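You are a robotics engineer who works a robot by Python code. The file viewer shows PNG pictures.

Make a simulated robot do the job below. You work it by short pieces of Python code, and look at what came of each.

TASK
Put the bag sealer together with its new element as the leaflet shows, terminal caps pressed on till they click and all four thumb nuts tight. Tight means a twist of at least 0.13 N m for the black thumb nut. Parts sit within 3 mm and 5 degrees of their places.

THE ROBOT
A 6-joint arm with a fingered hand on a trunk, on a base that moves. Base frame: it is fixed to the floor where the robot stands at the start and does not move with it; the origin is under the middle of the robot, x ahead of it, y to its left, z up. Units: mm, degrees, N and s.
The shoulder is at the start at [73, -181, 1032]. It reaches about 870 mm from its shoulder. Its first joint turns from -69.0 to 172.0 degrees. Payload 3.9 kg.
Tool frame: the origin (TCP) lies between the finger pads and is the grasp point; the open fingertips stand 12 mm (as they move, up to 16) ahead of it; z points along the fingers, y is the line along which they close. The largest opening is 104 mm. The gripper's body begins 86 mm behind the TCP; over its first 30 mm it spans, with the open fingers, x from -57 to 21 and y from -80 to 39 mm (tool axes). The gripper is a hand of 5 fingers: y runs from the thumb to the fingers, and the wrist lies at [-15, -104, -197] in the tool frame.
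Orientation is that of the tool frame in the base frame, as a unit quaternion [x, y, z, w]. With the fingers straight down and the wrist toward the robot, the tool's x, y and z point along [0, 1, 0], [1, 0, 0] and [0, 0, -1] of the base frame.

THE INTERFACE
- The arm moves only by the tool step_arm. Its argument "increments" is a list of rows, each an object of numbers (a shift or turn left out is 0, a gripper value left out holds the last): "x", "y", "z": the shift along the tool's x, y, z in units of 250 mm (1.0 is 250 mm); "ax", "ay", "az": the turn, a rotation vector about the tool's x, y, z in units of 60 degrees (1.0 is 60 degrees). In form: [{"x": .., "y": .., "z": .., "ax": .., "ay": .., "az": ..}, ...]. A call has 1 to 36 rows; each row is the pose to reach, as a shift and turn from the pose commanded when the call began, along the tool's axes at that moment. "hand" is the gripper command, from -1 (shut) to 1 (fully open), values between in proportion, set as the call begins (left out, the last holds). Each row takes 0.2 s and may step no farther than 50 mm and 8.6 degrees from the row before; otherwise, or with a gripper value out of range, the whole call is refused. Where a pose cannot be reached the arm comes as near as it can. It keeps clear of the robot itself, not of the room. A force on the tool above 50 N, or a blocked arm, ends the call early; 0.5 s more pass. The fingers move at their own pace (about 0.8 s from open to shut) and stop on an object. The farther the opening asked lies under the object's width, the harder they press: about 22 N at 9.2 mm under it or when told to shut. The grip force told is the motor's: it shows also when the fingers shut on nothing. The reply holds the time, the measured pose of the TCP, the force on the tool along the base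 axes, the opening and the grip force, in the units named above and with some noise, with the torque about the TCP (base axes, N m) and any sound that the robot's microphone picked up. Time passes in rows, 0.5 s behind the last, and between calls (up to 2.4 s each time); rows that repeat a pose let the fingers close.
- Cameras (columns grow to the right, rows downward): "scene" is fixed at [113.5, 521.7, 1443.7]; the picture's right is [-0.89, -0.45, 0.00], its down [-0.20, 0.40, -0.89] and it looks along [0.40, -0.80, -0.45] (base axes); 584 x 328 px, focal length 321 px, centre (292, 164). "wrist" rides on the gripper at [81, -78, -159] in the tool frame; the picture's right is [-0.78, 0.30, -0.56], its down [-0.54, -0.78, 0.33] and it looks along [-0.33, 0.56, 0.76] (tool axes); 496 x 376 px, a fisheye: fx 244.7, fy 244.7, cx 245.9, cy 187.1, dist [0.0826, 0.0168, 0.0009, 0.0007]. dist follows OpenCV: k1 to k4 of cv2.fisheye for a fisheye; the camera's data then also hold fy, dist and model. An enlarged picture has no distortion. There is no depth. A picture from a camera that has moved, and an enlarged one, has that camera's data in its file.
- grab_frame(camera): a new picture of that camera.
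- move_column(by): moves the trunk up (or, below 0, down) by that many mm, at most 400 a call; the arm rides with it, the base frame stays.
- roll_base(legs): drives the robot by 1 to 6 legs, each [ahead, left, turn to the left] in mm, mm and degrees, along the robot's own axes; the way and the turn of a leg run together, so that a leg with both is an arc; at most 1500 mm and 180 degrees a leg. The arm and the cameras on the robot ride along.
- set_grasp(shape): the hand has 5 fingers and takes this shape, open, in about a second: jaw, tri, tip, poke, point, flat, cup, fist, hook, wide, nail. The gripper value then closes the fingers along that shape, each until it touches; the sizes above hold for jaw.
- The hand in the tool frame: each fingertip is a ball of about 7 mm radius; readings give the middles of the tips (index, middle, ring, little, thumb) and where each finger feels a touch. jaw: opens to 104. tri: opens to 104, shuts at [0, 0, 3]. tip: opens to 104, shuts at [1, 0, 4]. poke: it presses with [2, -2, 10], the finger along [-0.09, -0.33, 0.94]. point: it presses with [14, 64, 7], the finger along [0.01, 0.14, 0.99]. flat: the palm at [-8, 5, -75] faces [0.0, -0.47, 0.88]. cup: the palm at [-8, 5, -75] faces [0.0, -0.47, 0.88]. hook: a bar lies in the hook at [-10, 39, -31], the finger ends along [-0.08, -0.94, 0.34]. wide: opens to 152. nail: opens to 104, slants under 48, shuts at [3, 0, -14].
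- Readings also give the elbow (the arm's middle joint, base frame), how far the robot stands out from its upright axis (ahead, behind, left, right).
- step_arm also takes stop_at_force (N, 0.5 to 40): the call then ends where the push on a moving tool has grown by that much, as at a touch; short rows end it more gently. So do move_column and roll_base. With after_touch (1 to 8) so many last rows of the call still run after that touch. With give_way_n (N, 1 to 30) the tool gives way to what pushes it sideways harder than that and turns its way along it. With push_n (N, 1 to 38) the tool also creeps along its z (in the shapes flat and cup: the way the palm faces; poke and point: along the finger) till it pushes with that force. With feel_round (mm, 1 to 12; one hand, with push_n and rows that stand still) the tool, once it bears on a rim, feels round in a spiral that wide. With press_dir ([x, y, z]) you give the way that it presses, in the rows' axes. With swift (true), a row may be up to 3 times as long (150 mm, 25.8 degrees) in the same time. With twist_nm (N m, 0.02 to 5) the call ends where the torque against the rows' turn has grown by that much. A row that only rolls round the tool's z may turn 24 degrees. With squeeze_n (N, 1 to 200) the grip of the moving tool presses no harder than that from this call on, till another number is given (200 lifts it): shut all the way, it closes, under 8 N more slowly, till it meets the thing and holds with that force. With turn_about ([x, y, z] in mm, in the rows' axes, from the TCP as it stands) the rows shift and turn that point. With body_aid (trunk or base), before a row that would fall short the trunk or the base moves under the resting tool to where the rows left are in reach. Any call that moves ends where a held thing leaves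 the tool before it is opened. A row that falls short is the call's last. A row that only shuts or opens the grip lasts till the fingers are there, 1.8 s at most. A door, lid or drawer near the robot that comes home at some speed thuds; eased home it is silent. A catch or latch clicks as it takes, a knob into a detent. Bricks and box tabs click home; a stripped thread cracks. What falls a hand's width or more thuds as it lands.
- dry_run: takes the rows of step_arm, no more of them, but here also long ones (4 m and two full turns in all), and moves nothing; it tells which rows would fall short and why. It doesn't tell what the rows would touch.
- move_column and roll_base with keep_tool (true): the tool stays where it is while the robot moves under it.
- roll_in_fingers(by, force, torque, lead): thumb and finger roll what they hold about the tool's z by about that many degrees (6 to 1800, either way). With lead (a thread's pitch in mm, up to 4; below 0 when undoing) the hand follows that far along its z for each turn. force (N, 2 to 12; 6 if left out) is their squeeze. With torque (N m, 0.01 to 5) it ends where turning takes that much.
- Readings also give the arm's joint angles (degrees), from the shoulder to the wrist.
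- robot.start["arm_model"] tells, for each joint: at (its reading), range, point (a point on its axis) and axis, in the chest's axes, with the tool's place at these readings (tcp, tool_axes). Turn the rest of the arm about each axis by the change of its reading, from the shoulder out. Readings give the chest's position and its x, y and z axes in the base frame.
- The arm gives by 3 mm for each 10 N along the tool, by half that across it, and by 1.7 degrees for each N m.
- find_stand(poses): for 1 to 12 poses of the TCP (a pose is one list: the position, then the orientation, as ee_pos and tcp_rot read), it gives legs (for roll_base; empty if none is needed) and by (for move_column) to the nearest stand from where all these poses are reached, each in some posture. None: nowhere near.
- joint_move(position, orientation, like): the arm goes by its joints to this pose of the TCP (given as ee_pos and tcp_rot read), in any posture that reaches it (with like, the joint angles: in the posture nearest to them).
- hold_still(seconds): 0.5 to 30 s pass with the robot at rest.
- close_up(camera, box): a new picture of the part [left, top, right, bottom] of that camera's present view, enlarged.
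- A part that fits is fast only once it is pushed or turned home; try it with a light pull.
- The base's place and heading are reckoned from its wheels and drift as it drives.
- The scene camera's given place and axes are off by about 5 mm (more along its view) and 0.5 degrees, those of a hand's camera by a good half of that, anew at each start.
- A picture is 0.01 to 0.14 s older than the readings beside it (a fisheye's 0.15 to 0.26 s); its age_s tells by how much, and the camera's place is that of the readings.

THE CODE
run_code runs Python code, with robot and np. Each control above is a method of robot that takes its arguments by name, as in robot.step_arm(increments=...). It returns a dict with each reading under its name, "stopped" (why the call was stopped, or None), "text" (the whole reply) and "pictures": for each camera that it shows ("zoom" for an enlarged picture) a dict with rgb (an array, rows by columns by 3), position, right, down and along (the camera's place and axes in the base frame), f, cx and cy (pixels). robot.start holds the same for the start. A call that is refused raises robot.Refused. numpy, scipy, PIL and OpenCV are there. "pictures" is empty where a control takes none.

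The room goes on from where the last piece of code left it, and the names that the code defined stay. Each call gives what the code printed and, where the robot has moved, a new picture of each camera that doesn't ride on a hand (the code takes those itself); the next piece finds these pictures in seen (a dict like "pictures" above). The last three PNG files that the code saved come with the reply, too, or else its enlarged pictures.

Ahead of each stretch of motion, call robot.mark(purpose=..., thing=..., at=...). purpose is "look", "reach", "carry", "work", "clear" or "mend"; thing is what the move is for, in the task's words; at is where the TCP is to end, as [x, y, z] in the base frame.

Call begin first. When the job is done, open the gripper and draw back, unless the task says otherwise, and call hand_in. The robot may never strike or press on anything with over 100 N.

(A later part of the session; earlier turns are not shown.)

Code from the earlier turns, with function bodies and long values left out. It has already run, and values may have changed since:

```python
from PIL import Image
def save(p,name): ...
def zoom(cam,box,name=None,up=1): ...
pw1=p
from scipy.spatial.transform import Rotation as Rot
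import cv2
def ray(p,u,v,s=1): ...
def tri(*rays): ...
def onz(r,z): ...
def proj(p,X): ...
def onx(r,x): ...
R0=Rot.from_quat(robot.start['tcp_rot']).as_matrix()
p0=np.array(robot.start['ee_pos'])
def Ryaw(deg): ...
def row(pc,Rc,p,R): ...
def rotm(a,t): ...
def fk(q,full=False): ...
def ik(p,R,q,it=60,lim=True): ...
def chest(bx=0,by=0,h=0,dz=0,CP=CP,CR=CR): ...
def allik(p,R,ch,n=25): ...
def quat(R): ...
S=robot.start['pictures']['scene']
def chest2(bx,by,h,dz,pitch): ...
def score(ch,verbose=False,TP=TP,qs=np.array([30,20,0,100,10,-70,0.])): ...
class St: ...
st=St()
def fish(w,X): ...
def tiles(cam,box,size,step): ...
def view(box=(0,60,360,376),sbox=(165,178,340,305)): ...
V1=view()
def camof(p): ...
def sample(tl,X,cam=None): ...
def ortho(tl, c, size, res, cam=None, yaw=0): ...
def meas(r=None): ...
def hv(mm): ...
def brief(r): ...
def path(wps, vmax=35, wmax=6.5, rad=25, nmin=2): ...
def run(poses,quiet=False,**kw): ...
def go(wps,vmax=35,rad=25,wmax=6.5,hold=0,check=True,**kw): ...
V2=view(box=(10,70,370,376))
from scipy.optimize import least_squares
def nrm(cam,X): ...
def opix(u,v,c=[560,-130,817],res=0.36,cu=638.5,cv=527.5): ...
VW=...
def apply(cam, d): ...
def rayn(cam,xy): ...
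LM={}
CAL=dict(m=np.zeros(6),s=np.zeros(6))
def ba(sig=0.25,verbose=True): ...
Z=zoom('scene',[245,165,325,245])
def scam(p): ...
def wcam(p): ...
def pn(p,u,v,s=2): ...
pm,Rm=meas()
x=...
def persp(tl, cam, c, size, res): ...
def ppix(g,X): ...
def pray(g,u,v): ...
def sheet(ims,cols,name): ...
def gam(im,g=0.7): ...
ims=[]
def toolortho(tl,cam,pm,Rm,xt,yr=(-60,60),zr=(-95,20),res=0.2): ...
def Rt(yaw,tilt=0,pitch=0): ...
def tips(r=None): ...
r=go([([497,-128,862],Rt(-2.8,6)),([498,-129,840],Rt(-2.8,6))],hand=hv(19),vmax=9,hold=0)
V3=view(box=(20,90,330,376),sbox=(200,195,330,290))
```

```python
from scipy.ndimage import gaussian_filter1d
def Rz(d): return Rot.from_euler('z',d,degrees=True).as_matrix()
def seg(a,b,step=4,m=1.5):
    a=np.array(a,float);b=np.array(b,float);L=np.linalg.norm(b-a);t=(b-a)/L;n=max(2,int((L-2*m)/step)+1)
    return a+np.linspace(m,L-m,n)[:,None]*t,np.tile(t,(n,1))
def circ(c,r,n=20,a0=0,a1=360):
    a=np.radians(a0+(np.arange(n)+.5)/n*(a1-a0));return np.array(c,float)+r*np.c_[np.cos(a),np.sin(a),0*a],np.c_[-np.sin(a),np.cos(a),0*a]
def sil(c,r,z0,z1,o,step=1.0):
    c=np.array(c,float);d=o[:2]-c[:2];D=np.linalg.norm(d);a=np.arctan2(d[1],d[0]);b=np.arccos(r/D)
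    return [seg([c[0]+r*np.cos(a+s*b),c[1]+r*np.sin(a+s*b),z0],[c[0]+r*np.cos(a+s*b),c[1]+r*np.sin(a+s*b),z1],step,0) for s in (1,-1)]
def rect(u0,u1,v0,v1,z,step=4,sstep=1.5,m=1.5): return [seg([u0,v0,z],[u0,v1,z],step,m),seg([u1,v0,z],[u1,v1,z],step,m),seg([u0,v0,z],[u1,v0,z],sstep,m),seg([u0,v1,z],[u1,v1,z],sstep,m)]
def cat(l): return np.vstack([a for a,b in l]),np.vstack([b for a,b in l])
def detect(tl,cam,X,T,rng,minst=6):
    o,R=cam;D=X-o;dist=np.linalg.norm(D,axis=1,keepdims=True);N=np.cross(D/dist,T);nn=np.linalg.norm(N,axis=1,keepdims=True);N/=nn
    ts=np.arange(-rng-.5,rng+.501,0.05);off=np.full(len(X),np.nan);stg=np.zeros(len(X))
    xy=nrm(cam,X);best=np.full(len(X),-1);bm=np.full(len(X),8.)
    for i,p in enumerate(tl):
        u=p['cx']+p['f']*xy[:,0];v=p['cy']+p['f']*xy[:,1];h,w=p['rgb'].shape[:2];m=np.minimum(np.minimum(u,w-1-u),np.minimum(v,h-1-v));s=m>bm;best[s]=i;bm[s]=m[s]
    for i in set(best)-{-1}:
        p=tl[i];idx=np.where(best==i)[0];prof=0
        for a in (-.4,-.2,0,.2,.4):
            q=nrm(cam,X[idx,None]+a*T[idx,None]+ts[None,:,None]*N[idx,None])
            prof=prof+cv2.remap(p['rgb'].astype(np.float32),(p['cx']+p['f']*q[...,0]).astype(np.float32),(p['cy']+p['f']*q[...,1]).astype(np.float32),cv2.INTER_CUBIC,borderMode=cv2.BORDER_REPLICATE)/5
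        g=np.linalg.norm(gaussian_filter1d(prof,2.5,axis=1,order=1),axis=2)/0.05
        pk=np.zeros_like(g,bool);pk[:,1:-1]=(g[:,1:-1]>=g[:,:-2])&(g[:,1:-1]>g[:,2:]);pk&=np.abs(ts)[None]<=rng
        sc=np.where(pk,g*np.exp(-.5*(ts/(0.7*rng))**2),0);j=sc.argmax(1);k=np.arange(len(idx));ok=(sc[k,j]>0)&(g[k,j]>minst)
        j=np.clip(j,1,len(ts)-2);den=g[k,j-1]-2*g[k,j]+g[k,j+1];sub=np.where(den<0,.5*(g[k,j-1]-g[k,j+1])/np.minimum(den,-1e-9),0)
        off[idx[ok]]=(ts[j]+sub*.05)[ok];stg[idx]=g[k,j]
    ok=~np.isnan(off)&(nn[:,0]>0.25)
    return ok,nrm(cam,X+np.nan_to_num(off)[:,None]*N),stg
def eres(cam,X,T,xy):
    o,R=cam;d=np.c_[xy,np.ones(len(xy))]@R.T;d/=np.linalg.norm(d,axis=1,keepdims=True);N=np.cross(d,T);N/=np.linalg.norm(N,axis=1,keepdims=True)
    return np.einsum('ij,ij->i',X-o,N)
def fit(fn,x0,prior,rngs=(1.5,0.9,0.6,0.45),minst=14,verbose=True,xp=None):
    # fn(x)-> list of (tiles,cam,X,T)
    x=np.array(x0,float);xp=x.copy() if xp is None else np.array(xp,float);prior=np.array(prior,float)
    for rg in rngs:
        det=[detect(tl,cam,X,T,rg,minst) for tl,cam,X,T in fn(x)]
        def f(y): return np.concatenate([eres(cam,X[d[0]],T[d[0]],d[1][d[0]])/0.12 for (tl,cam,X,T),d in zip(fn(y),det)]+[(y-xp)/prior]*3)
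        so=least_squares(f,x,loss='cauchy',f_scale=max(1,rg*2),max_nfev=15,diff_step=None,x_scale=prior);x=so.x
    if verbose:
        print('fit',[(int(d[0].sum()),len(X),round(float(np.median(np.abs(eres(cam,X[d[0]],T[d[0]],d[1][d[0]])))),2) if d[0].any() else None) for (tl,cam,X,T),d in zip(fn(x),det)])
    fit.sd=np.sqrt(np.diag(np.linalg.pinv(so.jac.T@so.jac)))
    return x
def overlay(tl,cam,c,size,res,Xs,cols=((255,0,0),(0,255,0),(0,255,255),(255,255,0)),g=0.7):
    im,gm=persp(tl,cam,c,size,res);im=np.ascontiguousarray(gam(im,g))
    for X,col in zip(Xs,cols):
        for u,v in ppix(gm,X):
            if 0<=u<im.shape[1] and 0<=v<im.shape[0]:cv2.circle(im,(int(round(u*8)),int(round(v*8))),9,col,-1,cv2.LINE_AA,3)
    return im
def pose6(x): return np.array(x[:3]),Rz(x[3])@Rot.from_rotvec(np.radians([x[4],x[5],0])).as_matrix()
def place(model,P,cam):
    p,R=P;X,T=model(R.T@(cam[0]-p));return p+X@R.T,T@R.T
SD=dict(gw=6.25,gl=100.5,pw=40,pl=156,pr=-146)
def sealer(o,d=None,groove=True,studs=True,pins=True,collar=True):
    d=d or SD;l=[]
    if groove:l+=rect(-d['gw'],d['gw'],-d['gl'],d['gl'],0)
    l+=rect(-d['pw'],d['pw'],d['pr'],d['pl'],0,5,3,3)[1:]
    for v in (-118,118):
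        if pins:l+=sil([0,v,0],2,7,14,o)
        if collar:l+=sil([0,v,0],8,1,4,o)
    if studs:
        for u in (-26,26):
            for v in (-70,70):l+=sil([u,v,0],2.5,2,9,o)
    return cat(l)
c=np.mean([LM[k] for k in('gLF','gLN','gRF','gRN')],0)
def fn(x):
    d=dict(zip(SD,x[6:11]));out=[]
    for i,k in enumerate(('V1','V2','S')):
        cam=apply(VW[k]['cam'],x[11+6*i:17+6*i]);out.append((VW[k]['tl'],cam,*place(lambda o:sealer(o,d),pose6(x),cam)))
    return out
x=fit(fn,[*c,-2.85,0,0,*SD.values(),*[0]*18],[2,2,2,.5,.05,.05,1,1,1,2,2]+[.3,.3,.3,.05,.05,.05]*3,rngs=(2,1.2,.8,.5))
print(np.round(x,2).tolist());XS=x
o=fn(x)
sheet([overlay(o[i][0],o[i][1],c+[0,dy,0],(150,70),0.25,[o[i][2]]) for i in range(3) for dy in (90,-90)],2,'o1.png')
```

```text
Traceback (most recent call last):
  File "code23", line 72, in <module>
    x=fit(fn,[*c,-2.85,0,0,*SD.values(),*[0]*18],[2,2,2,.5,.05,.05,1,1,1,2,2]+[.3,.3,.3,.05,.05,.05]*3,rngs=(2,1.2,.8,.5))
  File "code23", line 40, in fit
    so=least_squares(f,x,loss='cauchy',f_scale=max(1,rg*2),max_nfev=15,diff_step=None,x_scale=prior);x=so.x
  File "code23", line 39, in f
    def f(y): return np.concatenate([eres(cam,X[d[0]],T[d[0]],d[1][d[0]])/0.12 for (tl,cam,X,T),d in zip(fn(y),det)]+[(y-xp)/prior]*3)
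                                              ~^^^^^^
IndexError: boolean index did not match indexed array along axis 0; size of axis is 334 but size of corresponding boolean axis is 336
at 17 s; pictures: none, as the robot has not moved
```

```python
def segn(a,b,n,m=1.5):
    a=np.array(a,float);b=np.array(b,float);L=np.linalg.norm(b-a);t=(b-a)/L
    return a+np.linspace(m,L-m,n)[:,None]*t,np.tile(t,(n,1))
def rect(u0,u1,v0,v1,z,nl=50,ns=8,m=1.5): return [segn([u0,v0,z],[u0,v1,z],nl,m),segn([u1,v0,z],[u1,v1,z],nl,m),segn([u0,v0,z],[u1,v0,z],ns,m),segn([u0,v1,z],[u1,v1,z],ns,m)]
def sil(c,r,z0,z1,o,n=7):
    c=np.array(c,float);d=o[:2]-c[:2];D=np.linalg.norm(d);a=np.arctan2(d[1],d[0]);b=np.arccos(r/D)
    return [segn([c[0]+r*np.cos(a+s*b),c[1]+r*np.sin(a+s*b),z0],[c[0]+r*np.cos(a+s*b),c[1]+r*np.sin(a+s*b),z1],n,0) for s in (1,-1)]
def sealer(o,d=None,groove=True,studs=True,pins=True,collar=True):
    d=d or SD;l=[]
    if groove:l+=rect(-d['gw'],d['gw'],-d['gl'],d['gl'],0)
    l+=rect(-d['pw'],d['pw'],d['pr'],d['pl'],0,50,20,3)
    for v in (-118,118):
        if pins:l+=sil([0,v,0],2,7,14,o)
        if collar:l+=sil([0,v,0],8,1,4,o,4)
    if studs:
        for u in (-26,26):
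            for v in (-70,70):l+=sil([u,v,0],2.5,2,9,o)
    return cat(l)
x=fit(fn,[*c,-2.85,0,0,*SD.values(),*[0]*18],[2,2,2,.5,.05,.05,1,1,1,2,2]+[.3,.3,.3,.05,.05,.05]*3,rngs=(2,1.2,.8,.5))
print(np.round(x,2).tolist());XS=x
o=fn(x)
sheet([overlay(o[i][0],o[i][1],c+[0,dy,0],(150,80),0.22,[o[i][2]]) for i in range(3) for dy in (90,-90)],2,'o1.png')
```

```text
fit [(266, 356, 0.03), (197, 356, 0.02), (335, 356, 0.04)]
[580.13, -162.24, 855.7, -2.85, -0.01, -0.27, 6.38, 100.51, 40.06, 155.09, -148.14, 0.02, 0.03, -0.2, -0.0, 0.01, 0.01, -0.17, -0.02, 0.01, 0.02, 0.0, -0.03, -0.04, -0.05, 0.27, -0.01, 0.01, 0.0]
at 17 s; pictures: o1.png
```

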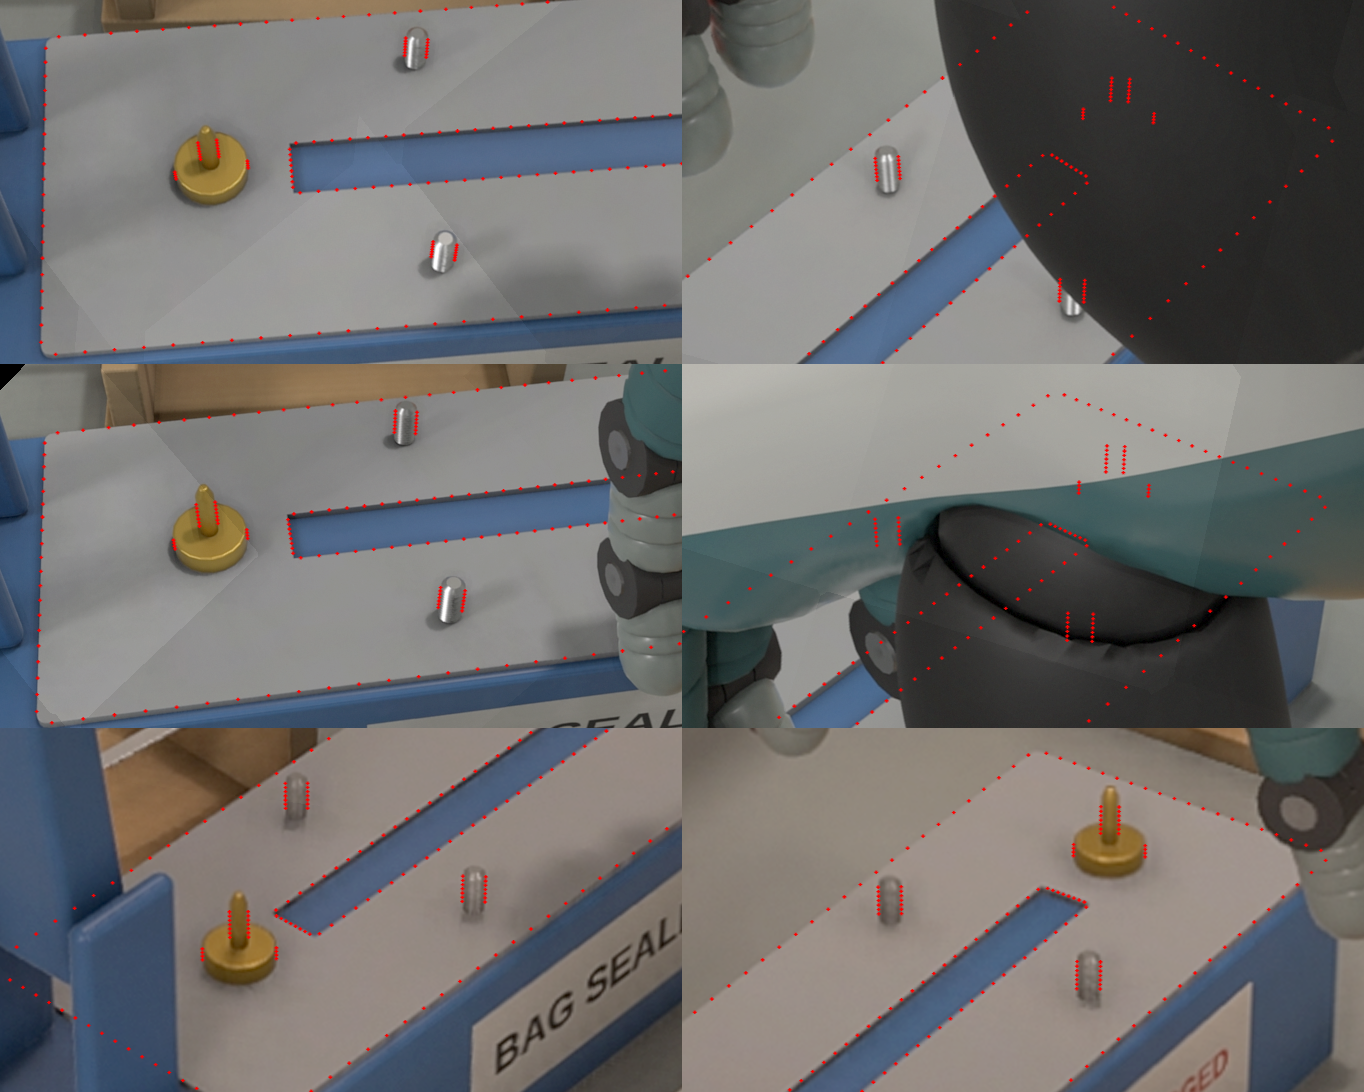

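```python
SD.update(gw=6.38,gl=100.5,pw=40.05,pl=155.1,pr=-148.1)
SP=pose6(XS)
for i,k in enumerate(('V1','V2','S')):VW[k]['cam2']=apply(VW[k]['cam'],XS[11+6*i:17+6*i])
SC=VW['S']['cam2']
BD=dict(w=5.5,l=100,h=6)
def bar(o,d=None):
    d=d or BD;w,l,h=d['w'],d['l'],d['h']   # origin: middle of the top face; only outline edges
    sn=-1 if o[0]<-w else 1
    L=[segn([w,-l,0],[w,l,0],60),segn([-w,-l,-h if o[0]<-w else 0],[-w,l,-h if o[0]<-w else 0],60),segn([-w,-l,0],[w,-l,0],8),segn([-w,l,-h if o[1]>l else 0],[w,l,-h if o[1]>l else 0],8)]
    L+=[segn([-w,l,0],[-w,l,-h],3,1.5)] if o[1]<l else [segn([w,l,0],[w,l,-h],3,1.5)]
    L+=[segn([-w,-l,0],[-w,-l,-h],3,1.5)]
    return cat(L)
TD=dict(w=10,l=95,r=3)
def strip(o,d=None):
    d=d or TD
    return cat(rect(-d['w'],d['w'],-d['l'],d['l'],0,40,8,3)+[circ([0,v,0],d['r'],16) for v in(-70,70)])
CD=dict(w=37,l=95,r=3,rw=8,rh=8)
def cover(o,d=None):
    d=d or CD;w,l=d['w'],d['l']
    L=[segn([s*w,-l,0],[s*w,l,0],40) for s in(-1,1)]+[segn([s*w,t*l,0],[s*(d['rw']+8),t*l,0],6) for s in(-1,1) for t in(-1,1)]
    L+=[circ([u,v,0],d['r'],16) for u in(-26,26) for v in(-70,70)]+rect(-d['rw'],d['rw'],-l,l,d['rh'],40,6)
    return cat(L)
def fn(x):
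    cam3=apply(V3['cam'],x[24:30]);out=[]
    bd=dict(zip(BD,x[30:33]));td=dict(zip(TD,x[33:36]));cd=dict(zip(CD,x[36:41]))
    for tl,cam in ((V1['wt'],VW['V1']['cam2']),(V2['wt'],VW['V2']['cam2']),(V1['st'],SC),(V3['wt'],cam3)):
        parts=[place(lambda o:bar(o,bd),pose6(x[0:6]),cam),place(lambda o:strip(o,td),pose6(x[6:12]),cam),place(lambda o:strip(o,td),pose6(x[12:18]),cam),place(lambda o:cover(o,cd),pose6(x[18:24]),cam)]
        out.append((tl,cam,*cat(parts)))
    return out
mid=lambda *k:np.mean([LM[n] for n in k],0)
x0=[*mid('bLF','bLN','bRF','bRN'),-2.8,0,-.2,*mid('s1L','s1R'),-2.83,0,-.2,*mid('s2L','s2R'),-2.85,0,-.2,*mid('cLF','cLN','cRF','cRN'),-3.1,0,-.2,*[0]*6,*BD.values(),*TD.values(),*CD.values()]
x=fit(fn,x0,[2,2,2,.5,.2,.2]*4+[1,1,1,.2,.2,.2]+[1]*11,rngs=(2,1.3,.9,.6,.45))
for a in range(0,30,6):print(np.round(x[a:a+6],2).tolist())
print(np.round(x[30:],2).tolist());XP=x
o=fn(x)
sheet([overlay(o[i][0],o[i][1],[470,yy,815],(200,120),0.3,[o[i][2]]) for i in (0,2,3) for yy in (-30,-200)],2,'o1.png')
```

```text
fit [(641, 658, 0.05), (592, 658, 0.07), (644, 658, 0.05), (488, 658, 0.03)]
[502.85, -120.87, 819.65, -2.71, 0.0, -0.19]
[482.14, -27.62, 815.2, -2.85, -0.01, -0.21]
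[449.01, -26.02, 814.99, -2.82, -0.01, -0.19]
[437.57, -224.83, 813.89, -3.07, -0.02, -0.35]
[0.37, -1.32, 0.02, 0.17, 0.1, 0.01]
[5.89, 100.01, 6.01, 10.05, 95.08, 3.0, 37.05, 95.13, 2.99, 7.95, 6.88]
at 17 s; pictures: o1.png
```

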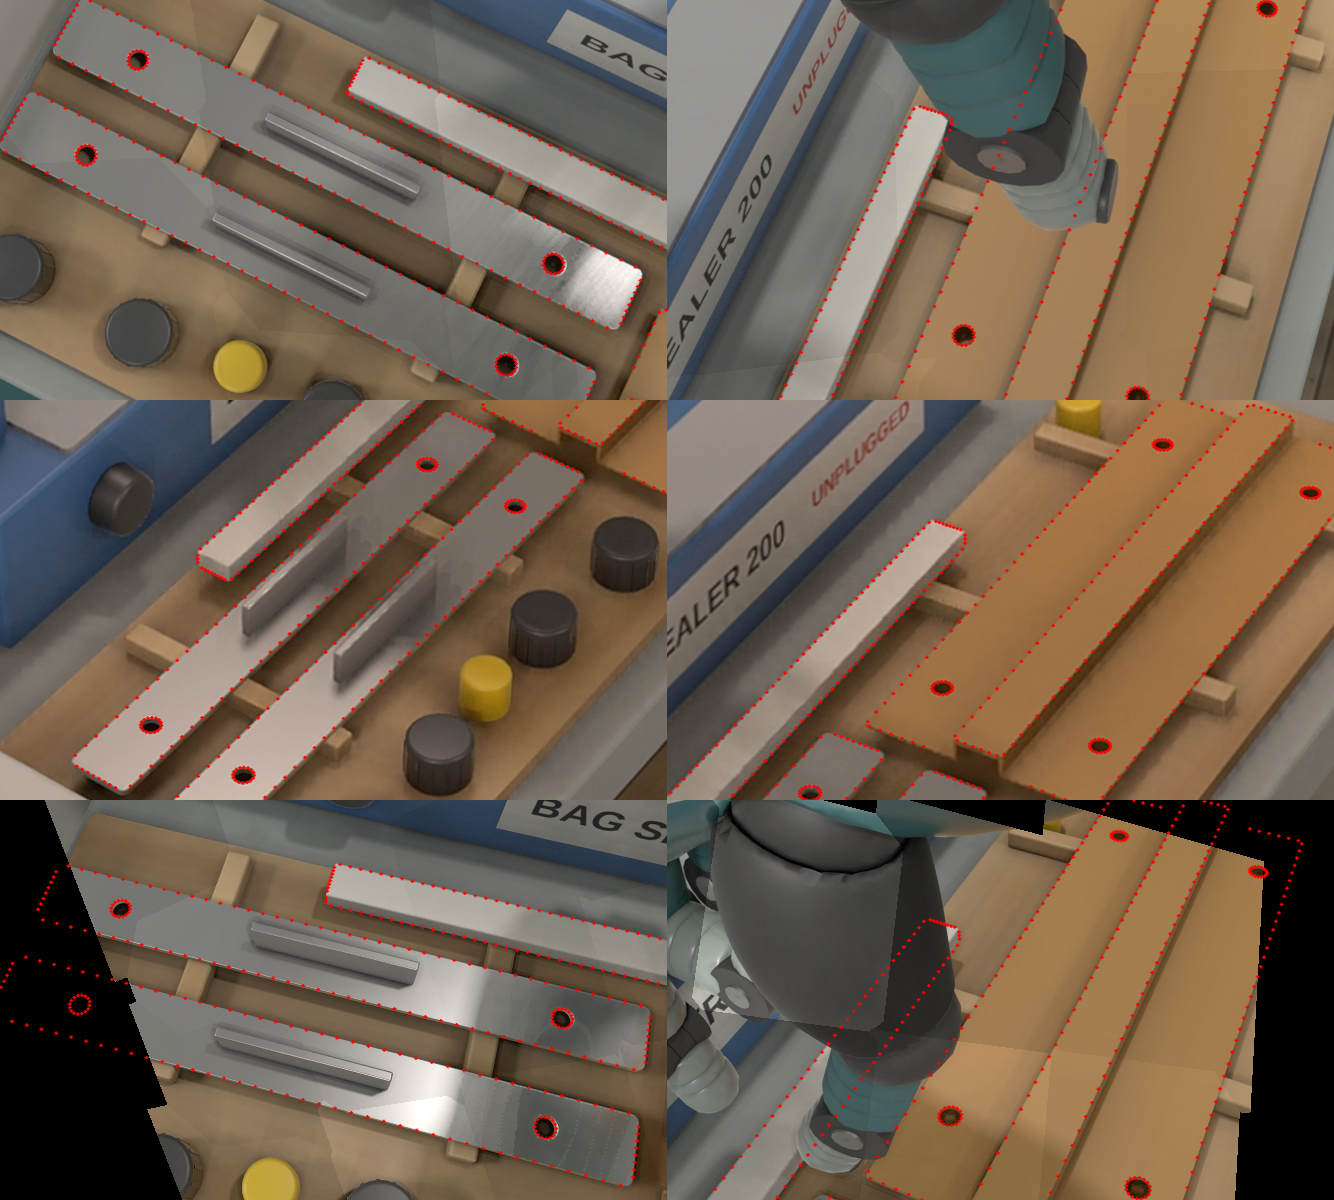

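```python
BD.update(w=5.9,l=100,h=6);TD.update(w=10.05,l=95.08,r=3);CD.update(w=37.05,l=95.1,r=3,rw=7.95,rh=6.9)
V3['cam2']=apply(V3['cam'],XP[24:30])
def toolworld(v,cam):
    # tool pose in the picture-based frame, from the refined wrist camera
    cn=wcam(v['wt'][0]);dR=cam[1]@cn[1].T;p,R=v['tcp'];return cam[0]+dR@(p-cn[0]),dR@R
def sph(c,r,o,axis=None,half=75,n=24):
    a=(c-o)/np.linalg.norm(c-o);e1=axis-a*(axis@a);e1/=np.linalg.norm(e1);e2=np.cross(a,e1);t=np.radians(np.linspace(-half,half,n))[:,None]
    return c+r*(np.cos(t)*e1+np.sin(t)*e2),-np.sin(t)*e1+np.cos(t)*e2
pw_,Rw_=toolworld(V3,V3['cam2']);ft=np.array(V3['r']['fingertips']);print(pw_,V3['tcp'][0],V3['cmd'][0])
ci=pw_+Rw_@ft[0];ct=pw_+Rw_@ft[4]
def fn(x): return [(tl,cam,*sph(x[:3],x[3],cam[0],Rw_@np.array([0,-.45,.9]),85)) for tl,cam in((V3['wt'],V3['cam2']),(V3['st'],SC))]
x=fit(fn,[*ci,6.8],[2,2,2,1],rngs=(2,1.2,.7));print(x,ci,Rw_.T@(x[:3]-ci))
ims=[]
for (tl,cam,X,T) in fn(x):
    ims.append(overlay(tl,cam,ci,(40,40),0.1,[X,sph(ci,7,cam[0],Rw_[:,2],180,40)[0]]))
    ims.append(overlay(tl,cam,ct,(40,40),0.1,[sph(ct+x[:3]-ci,7.5,cam[0],Rw_[:,2],180,40)[0]]))
sheet(ims,2,'o1.png')
```

```text
[ 499.1 -128.9  842.5] [ 497.4 -129.3  841.4] [ 498. -129.  840.]
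fit [(24, 24, 0.06), (24, 24, 0.09)]
[ 516.4 -128.7  837.9    6.9] [ 514.6 -130.5  838.8] [1.8 1.7 1. ]
at 17 s; pictures: o1.png
```

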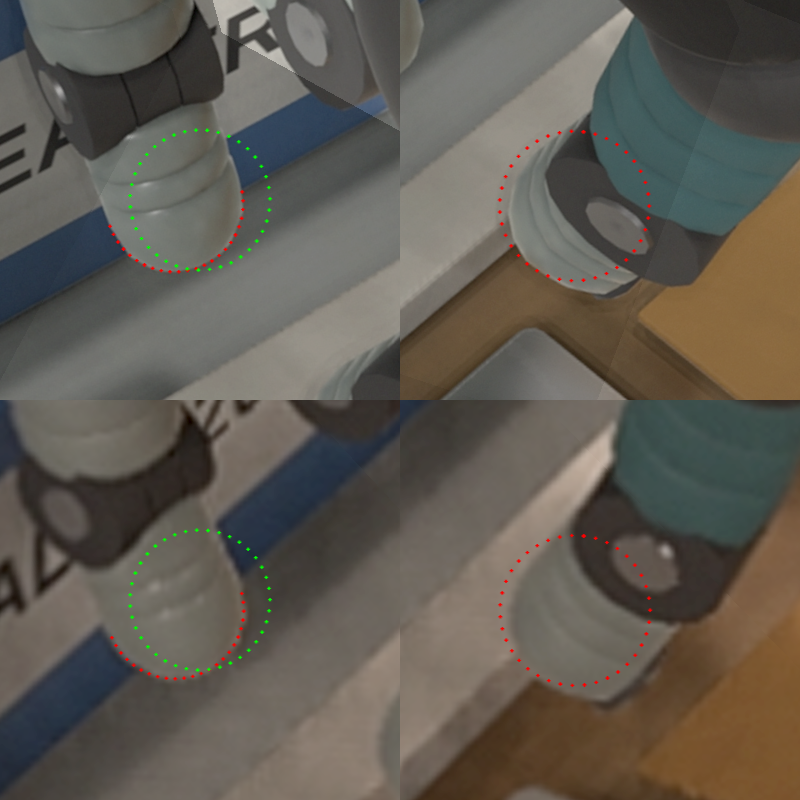

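```python
xi=x.copy()
def fn(x): return [(V3['wt'],V3['cam2'],*sph(x[:3],x[3],V3['cam2'][0],Rw_@np.array([.6,.3,.6]),70)),(V3['st'],SC,*sph(x[:3],x[3],SC[0],Rw_@np.array([0,.7,.6]),75))]
x=fit(fn,[*(ct+[0.5,1.5,-1.8]),7.4],[2,2,2,1],rngs=(1.5,1.0,.6));print(x,ct,Rw_.T@(x[:3]-ct));xt=x.copy()
sheet([overlay(tl,cam,ct,(40,40),0.1,[X]) for tl,cam,X,T in fn(x)],2,'o1.png')
print('mid',(xi+xt)/2,'gap',np.linalg.norm(xi[:3]-xt[:3])-xi[3]-xt[3])
print(V3['r']['joint angles'],V3['r']['chest position'],V3['r']['robot x, y, heading'])
```

```text
fit [(24, 24, 0.15), (24, 24, 0.07)]
[ 482.4 -127.4  835.9    8.1] [ 481.7 -127.9  838. ] [0.6 0.5 2.1]
mid [ 499.4 -128.   836.9    7.5] gap 19.16324482608556
[-2.9, 22.3, 0.0, 96.8, 14.5, -51.1, 11.3] [-9.5, 205.1, 1335.5] [19.5, 208.7, 3.4]
at 17 s; pictures: o1.png
```

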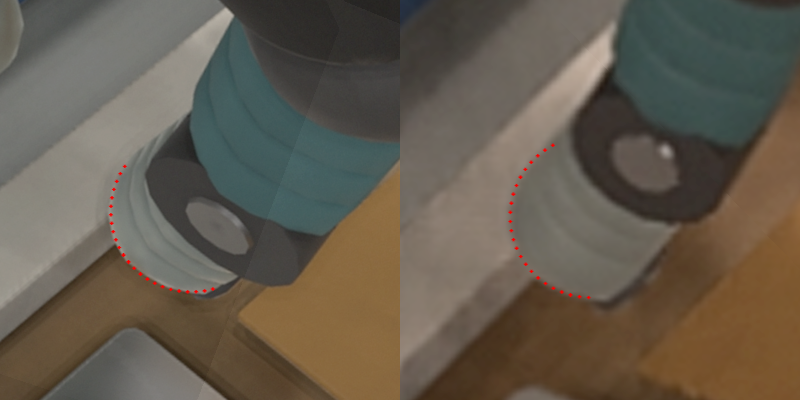

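```python
im,g=persp(V3['st'],scam(V3['st'][0]),[510,-125,845],(160,120),0.16)
def ony(r,y):
    o,d=r;return o+d*(y-o[1])/d[1]
pip=ony(pray(g,371,200),-128.7+9.8);dip=ony(pray(g,406,323),-128.7+8.3);print(pip,dip)
cen=(xi[:3]+xt[:3])/2
for tl_ in (6,4,3,2):
    Rr=Rt(-2.8,tl_)@Rt(-2.8,6).T;tgt=np.array([502.0,-129.3,821.6])
    f=lambda X:tgt+Rr@(X-cen)
    a,b=f(pip),f(dip);xe=np.interp(853,[b[2],a[2]],[b[0],a[0]])
    print(tl_,'index',f(xi[:3]),'thumb',f(xt[:3]),'pip',a,'axis at edge',round(xe,1),'face',round(SP[0][0]+0.0498*(-129+162.2)-42,1))
```

```text
[ 530.  -118.9  875.8] [ 524.7 -120.4  852.5]
6 index [ 519.  -130.   822.6] thumb [ 485.  -128.6  820.6] pip [ 532.6 -120.2  860.5] axis at edge 530.9 face 539.8
4 index [ 519.1 -130.   822. ] thumb [ 484.9 -128.6  821.2] pip [ 534.  -120.2  859.4] axis at edge 532.2 face 539.8
3 index [ 519.1 -130.   821.7] thumb [ 484.9 -128.6  821.5] pip [ 534.6 -120.3  858.9] axis at edge 532.9 face 539.8
2 index [ 519.1 -130.   821.4] thumb [ 484.9 -128.6  821.8] pip [ 535.3 -120.3  858.3] axis at edge 533.6 face 539.8
at 17 s; pictures: none, as the robot has not moved
```

```python
r=go([([500.35,-131.25,832],Rt(-2.8,5)),([500.35,-131.25,824.4],Rt(-2.8,5))],hand=hv(15.5),vmax=4,stop_at_force=4);print(r['fingertips'],tips())
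def view2(Xs,half=35,scene=True):
    # enlarged tiles round the given points only
    v={'tcp':meas(),'cmd':(st.p.copy(),st.R.copy()),'r':st.r}
    w=v['w']=robot.grab_frame(camera='wrist')['pictures']['wrist'];v['wt']=[];v['st']=[];done=[]
    for X in Xs:
        u=fish(w,X)
        if not(-10<u[0]<506 and -10<u[1]<386):continue
        if any(np.abs(u-d).max()<half*0.6 for d in done):continue
        u=np.clip(u,[half,half],[496-half,376-half]);done.append(u);v['wt'].append(zoom('wrist',[int(u[0])-half,int(u[1])-half,int(u[0])+half,int(u[1])+half]))
    done=[]
    for X in (Xs if scene else []):
        u=proj(S,X)
        if any((np.abs(u-d)<[36,17]).all() for d in done):continue
        done.append(u);v['st'].append(zoom('scene',[int(u[0])-48,int(u[1])-27,int(u[0])+48,int(u[1])+27]))
    v['cam']=wcam(v['wt'][0]);return v
def refine(v,models,rngs=(2.5,1.5,.9,.5),pri=(1,1,1,.15,.15,.15)):
    def fn(x):
        cam=apply(v['cam'],x);return [(v['wt'],cam,*cat([place(m,P,cam) for m,P in models]))]
    x=fit(fn,np.zeros(6),pri,rngs=rngs);v['cam2']=apply(v['cam'],x);v['tool']=toolworld(v,v['cam2']);print('cam corr',np.round(x,2).tolist(),'tool',v['tool'][0],'meas',v['tcp'][0],'cmd',v['cmd'][0])
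PB,PS1,PS2,PC=[pose6(XP[a:a+6]) for a in(0,6,12,18)]
V4=view2([[503,-130,820],[505,-30,820],[505,-80,820],[470,-95,815],[470,-30,815],[465,-160,815],[420,-150,815],[530,-125,853]])
refine(V4,[(bar,PB),(strip,PS1),(strip,PS2),(cover,PC)])
sheet([gam(persp(V4['wt'],V4['cam2'],[510,-128,830],(90,90),0.15)[0]),gam(persp(V4['st'],SC,[510,-128,835],(90,90),0.15)[0])],2,'o1.png')
```

```text
t 18.6 pos [501.5, -129.4, 825.3] F [-1.6, 0.4, 1.8] T [-0.05, -0.07, -0.02] w 13.7 g 0.2 stop None
    ['touch: [-, [-8.3, 35.5, -27.7], -, -, -]', "joints allow a turn about the tool's z of: [170.0, -130.0]"]
[[0.2, 14.9, 5.5], [-8.9, -3.5, -47.8], [-24.5, -6.5, -56.2], [-35.0, -8.2, -61.9], [-0.1, -16.6, 3.1]] [[ 516.8 -129.9  821.2]
 [ 493.3 -138.2  872.5]
 [ 488.8 -153.6  880.6]
 [ 486.1 -164.   886. ]
 [ 485.3 -128.7  820.7]]
fit [(290, 658, 0.04)]
cam corr [0.25, -1.25, -0.07, 0.05, 0.09, 0.01] tool [ 502.7 -129.1  826.2] meas [ 501.5 -129.4  825.3] cmd [ 500.4 -131.2  824.4]
at 19 s; pictures: scene, o1.png
```

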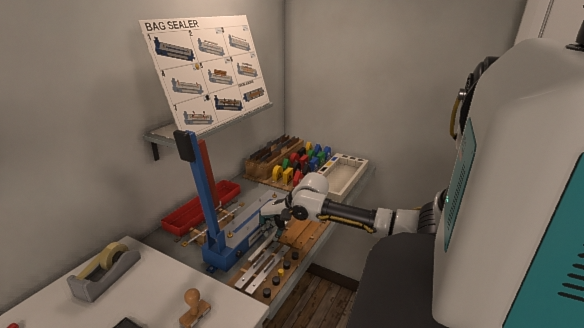

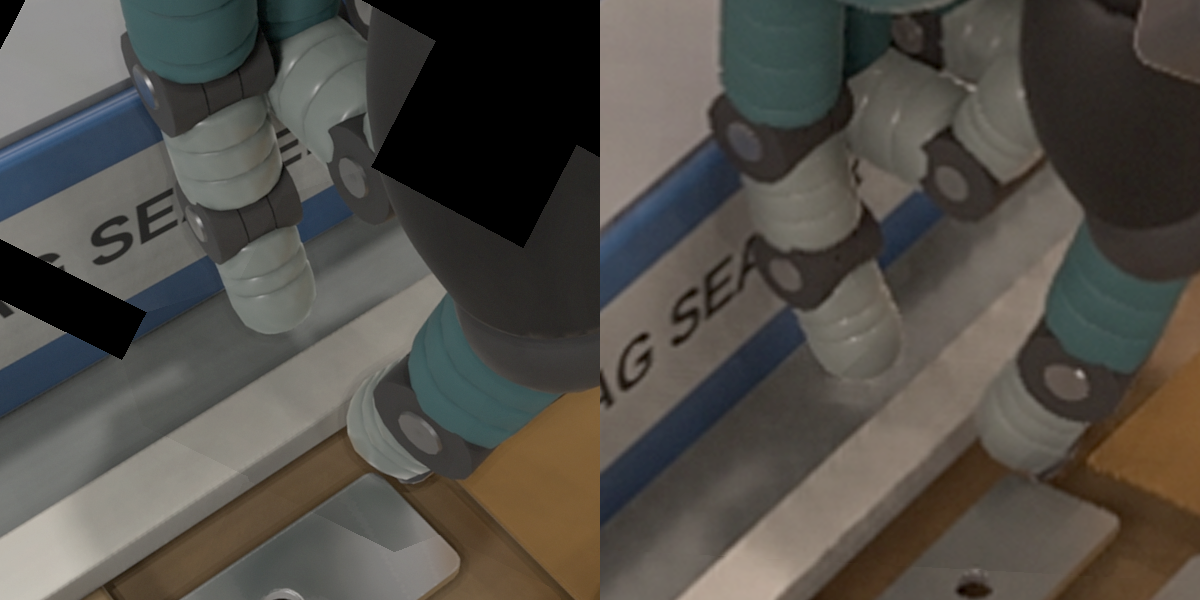

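```python
def fittips(v,show=True,di=(1.8,1.7,1.0),dt=(.6,.5,2.1)):
    p,R=v['tool'];ft=np.array(v['r']['fingertips']);ci=p+R@(ft[0]+di);ct=p+R@(ft[4]+dt);out=[];ims=[]
    for c,rr,a1,a2,h in((ci,6.9,[0,-.45,.9],[0,-.45,.9],80),(ct,8.1,[.6,.3,.6],[0,.7,.6],70)):
        fn=lambda x:[(v['wt'],v['cam2'],*sph(x,rr,v['cam2'][0],R@np.array(a1),h)),(v['st'],SC,*sph(x,rr,SC[0],R@np.array(a2),h))]
        x=fit(fn,c,[1,1,1],rngs=(1.5,1,.6),verbose=False);out.append(x);print('tip',x,'pred',c)
        ims+=[overlay(tl,cam,x,(36,36),0.12,[X]) for tl,cam,X,T in fn(x)]
    if show:sheet(ims,4,'o2.png')
    return out
a,b=fittips(V4)
```

```text
tip [ 518.8 -129.8  823.2] pred [ 519.9 -127.9  821.2]
tip [ 487.8 -128.7  821.4] pred [ 487.2 -127.8  819.5]
at 19 s; pictures: o2.png
```

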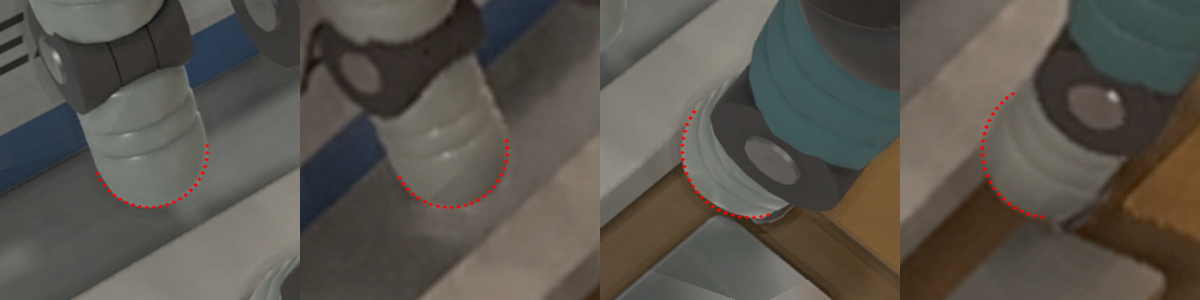

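```python
np.set_printoptions(precision=2)
for v in (V1,V2,V3,V4):
    p,R=v['tcp'];c=camof(v['wt'][0]);print(R.T@(c[0]-p),np.degrees(Rot.from_matrix(R.T@c[1]).as_rotvec()),np.ptp([t['position'] for t in v['wt']],axis=0),[t['age_s'] for t in v['wt'][:3]],v['w']['position'])
c=camof(pw1);print(R0.T@(c[0]-p0),np.degrees(Rot.from_matrix(R0.T@c[1]).as_rotvec()))
q=robot.grab_frame(camera='wrist');print(q.keys(),q['pictures']['wrist']['position'])
for v in (V1,V2,V3,V4):
    r_=v['r'];p,R=fk(np.array(r_['joint angles']));cp=np.array(r_['chest position']);cr=np.array(r_['chest axes']).T;print(cp+cr@p-v['tcp'][0],v['tcp'][0]-v['cmd'][0],np.degrees(Rot.from_matrix(v['tcp'][1]@v['cmd'][1].T).as_rotvec()))
```

```text
[  81.12  -77.72 -158.74] [-38.49  38.54 143.72] [0. 0. 0.] [0.183, 0.183, 0.183] [ 423.  -50. 1134.]
[  79.82  -77.66 -159.64] [-38.39  38.51 143.76] [0. 0. 0.] [0.174, 0.174, 0.174] [ 429.3  -43.8 1043.3]
[  81.04  -78.34 -157.07] [-38.64  38.54 143.64] [0. 0. 0.] [0.18, 0.18, 0.18] [407.7 -44.  989.9]
[  79.85  -78.09 -158.41] [-38.72  38.5  143.65] [0. 0. 0.] [0.191, 0.191, 0.191] [413.2 -46.1 976.4]
[  80.23  -76.57 -161.  ] [-38.61  38.29 143.7 ]
dict_keys(['stopped', 'text', 'taken', 'pictures']) [413.2 -46.1 976.4]
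[-2.44  3.08  1.79] [0.4 0.  0.7] [-0.09 -0.24 -0.05]
[-2.38  2.31  3.21] [ 0.7  0.5 -0.9] [-0.09 -0.24  0.05]
[-1.8   2.9   1.07] [-0.6 -0.3  1.4] [0.07 0.24 0.04]
[-2.06 -0.39  3.09] [1.15 1.85 0.9 ] [ 0.27 -0.19  0.14]
at 19 s; pictures: none, as the robot has not moved
```

```python
MR=Rot.from_rotvec(np.radians([-38.57,38.48,143.69])).as_matrix();MP=np.array([80.6,-77.8,-159.0])
MPc,MRc=apply((MP,MR),CAL['m'])
def toolworld(v,cam):
    R=cam[1]@MRc.T;return cam[0]-R@MPc,R
V1['cam2']=VW['V1']['cam2'];V2['cam2']=VW['V2']['cam2']
for v in (V1,V2,V3,V4):
    v['tool']=toolworld(v,v['cam2']);print(v['tool'][0]-v['cmd'][0],v['tool'][0]-v['tcp'][0],np.degrees(Rot.from_matrix(v['tool'][1]@v['cmd'][1].T).as_rotvec()))
for v,(i_,t_) in ((V3,(xi[:3],xt[:3])),(V4,(a,b))):
    p,R=v['tool'];ft=np.array(v['r']['fingertips']);print(R.T@(i_-p),R.T@(t_-p),R.T@(i_-p)-ft[0],R.T@(t_-p)-ft[4])
```

```text
[ 0.59 -0.33 -0.63] [ 0.19 -0.33 -1.33] [-0.05 -0.26 -0.02]
[1.15 1.18 0.38] [0.45 0.68 1.28] [ 0.03 -0.27  0.15]
[0.9  0.4  0.67] [ 1.5   0.7  -0.73] [-0.01 -0.    0.11]
[2.12 1.11 1.38] [ 0.97 -0.74  0.48] [ 0.12 -0.32  0.1 ]
[ 0.71 17.13  4.55] [  0.46 -16.99   2.99] [ 1.51  2.03 -0.75] [0.26 0.81 0.29]
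[ 1.13 16.03  4.06] [  0.7  -15.09   2.95] [ 0.93  1.13 -1.44] [ 0.8   1.51 -0.15]
at 19 s; pictures: none, as the robot has not moved
```

```python
tp=st.p+[-1.7,-0.3,-0.6]
r=run([(tp,st.R)]*6,hand=-1,squeeze_n=7);print(r['fingertips'])
V5=view2([[503,-130,820],[505,-30,820],[505,-80,820],[470,-95,815],[470,-30,815],[465,-160,815],[420,-150,815],[500,-215,820]])
refine(V5,[(strip,PS1),(strip,PS2),(cover,PC)])
a,b=fittips(V5,di=(1.2,1.5,-1.1),dt=(.5,1.2,0))
def fitpart(v,model,x0,pri=(3,3,3,2,3,3),rngs=(2.5,1.6,1,.6,.45),scene=True):
    fn=lambda x:[(tl,cam,*place(model,pose6(x),cam)) for tl,cam in ([(v['wt'],v['cam2'])]+([(v['st'],SC)] if scene else []))]
    x=fit(fn,x0,pri,rngs=rngs);print('part',np.round(x,2),'sd',np.round(fit.sd,2));return x,fn(x)
x,o=fitpart(V5,bar,XP[:6]);print(XP[:6])
```

```text
t 20.3 pos [499.3, -130.2, 824.4] F [0.1, 0.7, 0.1] T [0.0, 0.02, 0.02] w 6.1 g 6.6 stop None
    ['mean force: [0.04, 0.37, 0.29]', 'touch: [[0.7, 5.0, 4.1], -, -, -, [-0.8, -7.2, 2.7]]', "joints allow a turn about the tool's z of: [170.0, -130.0]"]
[[1.1, 8.9, 4.0], [-9.0, -3.3, -56.9], [-26.0, -5.3, -63.4], [-35.9, -7.0, -68.5], [-0.2, -13.2, 3.2]]
fit [(210, 516, 0.04)]
cam corr [0.68, -1.55, -0.13, -0.01, 0.08, -0.07] tool [ 500.82 -130.77  823.57] meas [ 499.3 -130.2  824.4] cmd [ 498.65 -131.55  823.8 ]
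tip [ 511.86 -129.68  820.81] pred [ 511.54 -128.97  821.63]
tip [ 489.24 -129.69  819.71] pred [ 489.19 -129.91  819.31]
fit [(91, 142, 0.03), (88, 142, 0.08)]
part [ 505.33 -120.99  818.44   -1.31    0.29   33.5 ] sd [0.08 0.11 0.14 0.08 0.09 0.18]
[ 502.85 -120.87  819.65   -2.71    0.     -0.19]
at 20 s; pictures: scene, o2.png
```

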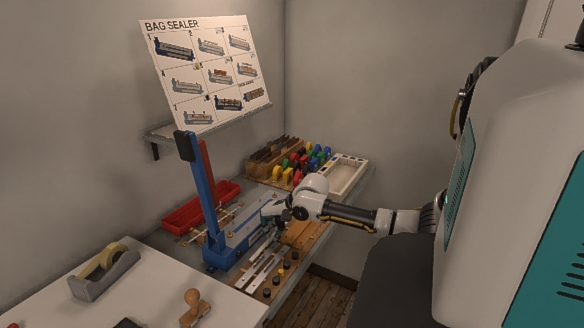

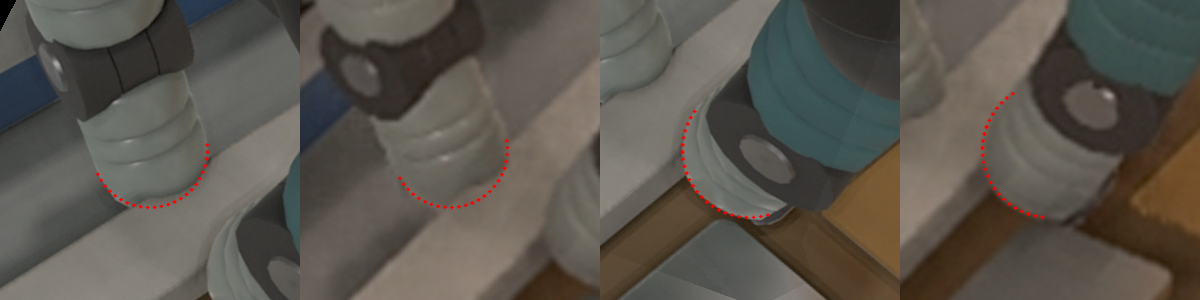

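```python
ims=[]
for tl,cam,X,T in o:
    for c in ([506,-30,818],[502,-128,820]):ims.append(overlay(tl,cam,c,(60,50),0.1,[X]))
sheet(ims,2,'o1.png')
```

```text
at 20 s; pictures: o1.png
```

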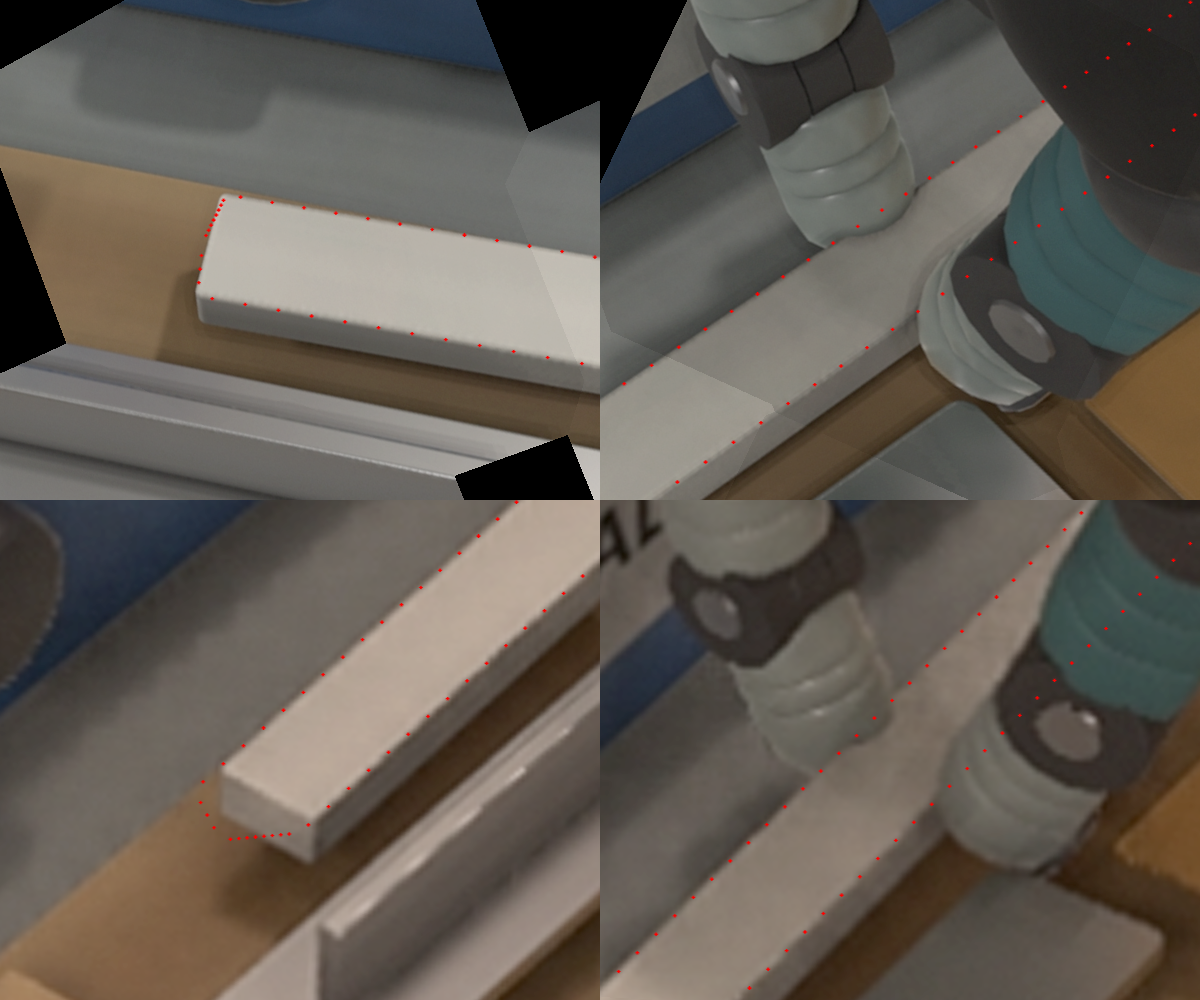

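```python
def bar(o,d=None):
    d=d or BD;w,l,h=d['w'],d['l'],d['h']
    L=[segn([w,-l,0],[w,l,0],60),segn([-w,-l,-h],[-w,l,-h],60),segn([-w+.15,-l,-.15],[-w+.15,l,-.15],60),segn([-w,-l,0],[w,-l,0],8),segn([-w,l,-h if o[1]>l else 0],[w,l,-h if o[1]>l else 0],10)]
    L+=[segn([-w,l,0],[-w,l,-h],4,1.2)] if o[1]<l else [segn([w,l,0],[w,l,-h],4,1.2)]
    L+=[segn([-w,-l,0],[-w,-l,-h],3,1.5)]
    return cat(L)
x,o=fitpart(V5,bar,[501.2,-121,819.65,-1.4,0,-.2],pri=(2,2,.5,1,.3,1),rngs=(1.6,1,.6,.45))
ims=[]
for tl,cam,X,T in o:
    for c in ([506,-30,818],[502,-128,820]):ims.append(overlay(tl,cam,c,(60,40),0.12,[X]))
sheet(ims,2,'o1.png')
```

```text
fit [(133, 205, 0.08), (139, 205, 0.11)]
part [ 501.21 -121.11  819.82   -1.57    0.     -3.34] sd [0.04 0.05 0.06 0.02 0.03 0.37]
at 20 s; pictures: o1.png
```

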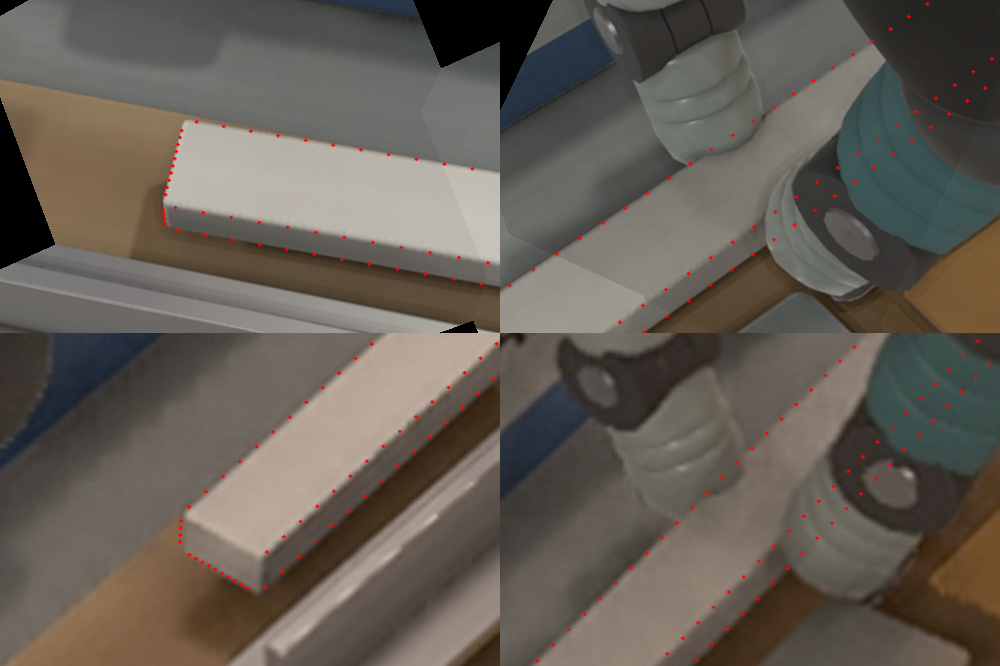

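```python
xb=x.copy()
def x6(p,R):
    e=Rot.from_matrix(R).as_euler('ZYX',degrees=True);w=np.degrees(Rot.from_matrix(Rz(e[0]).T@R).as_rotvec());return np.r_[p,e[0],w[0],w[1]]
def hold_rel(v,x):
    p,R=v['tool'];P=pose6(x);return R.T@(P[0]-p),R.T@P[1]
def predict(rel,tool): return x6(tool[0]+tool[1]@rel[0],tool[1]@rel[1])
rel=hold_rel(V5,xb)
robot.mark(purpose='carry',thing='insulating bar',at=[578,-172,865])
r=go([(st.p+[-2,0,22],st.R)],vmax=8);print(r['fingertips'])
V6=view2([[503,-130,842],[505,-30,842],[505,-80,842],[470,-95,815],[470,-30,815],[465,-160,815],[420,-150,815],[500,-215,842],[585,-50,860],[560,-90,860]])
refine(V6,[(strip,PS1),(strip,PS2),(cover,PC),(sealer,SP)])
xp=predict(rel,V6['tool']);print(xp)
x,o=fitpart(V6,bar,xp,pri=(1,1,1,1,2,2),rngs=(2.5,1.6,1,.6,.45))
def showfit(o,cs,size=(60,40),res=0.12,name='o1.png'):
    sheet([overlay(tl,cam,c,size,res,[X]) for tl,cam,X,T in o for c in cs],len(cs),name)
P=pose6(x);showfit(o,[P[0]+P[1]@[0,v,0] for v in (90,0,-90)],(50,40))
```

```text
t 21.8 pos [496.4, -131.4, 843.4] F [0.1, -0.2, 0.0] T [0.01, 0.01, 0.01] w 0.0 g 3.8 stop stopped in row 5: the held thing left the tool; the commanded pose is now the measured one
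    ["joints allow a turn about the tool's z of: [170.0, -160.0]", 'stopped in row 5: the held thing left the tool; the commanded pose is now the measured one']
[[2.4, 5.6, 4.5], [-9.5, -4.0, -48.1], [-25.4, -7.0, -55.7], [-35.5, -8.2, -61.9], [-0.6, -7.6, 2.7]]
fit [(348, 872, 0.04)]
cam corr [0.81, -1.3, 0.5, 0.08, 0.16, 0.04] tool [ 497.88 -131.33  842.67] meas [ 496.4 -131.4  843.4] cmd [ 496.4 -131.4  843.4]
[ 498.27 -121.67  838.93   -1.58    0.04   -3.35]
fit [(23, 205, 0.15), (80, 205, 0.12)]
part [ 498.37 -123.93  838.88   -2.86    0.02   -8.72] sd [0.19 0.23 0.28 0.15 0.26 0.53]
at 22 s; pictures: scene, o1.png
```

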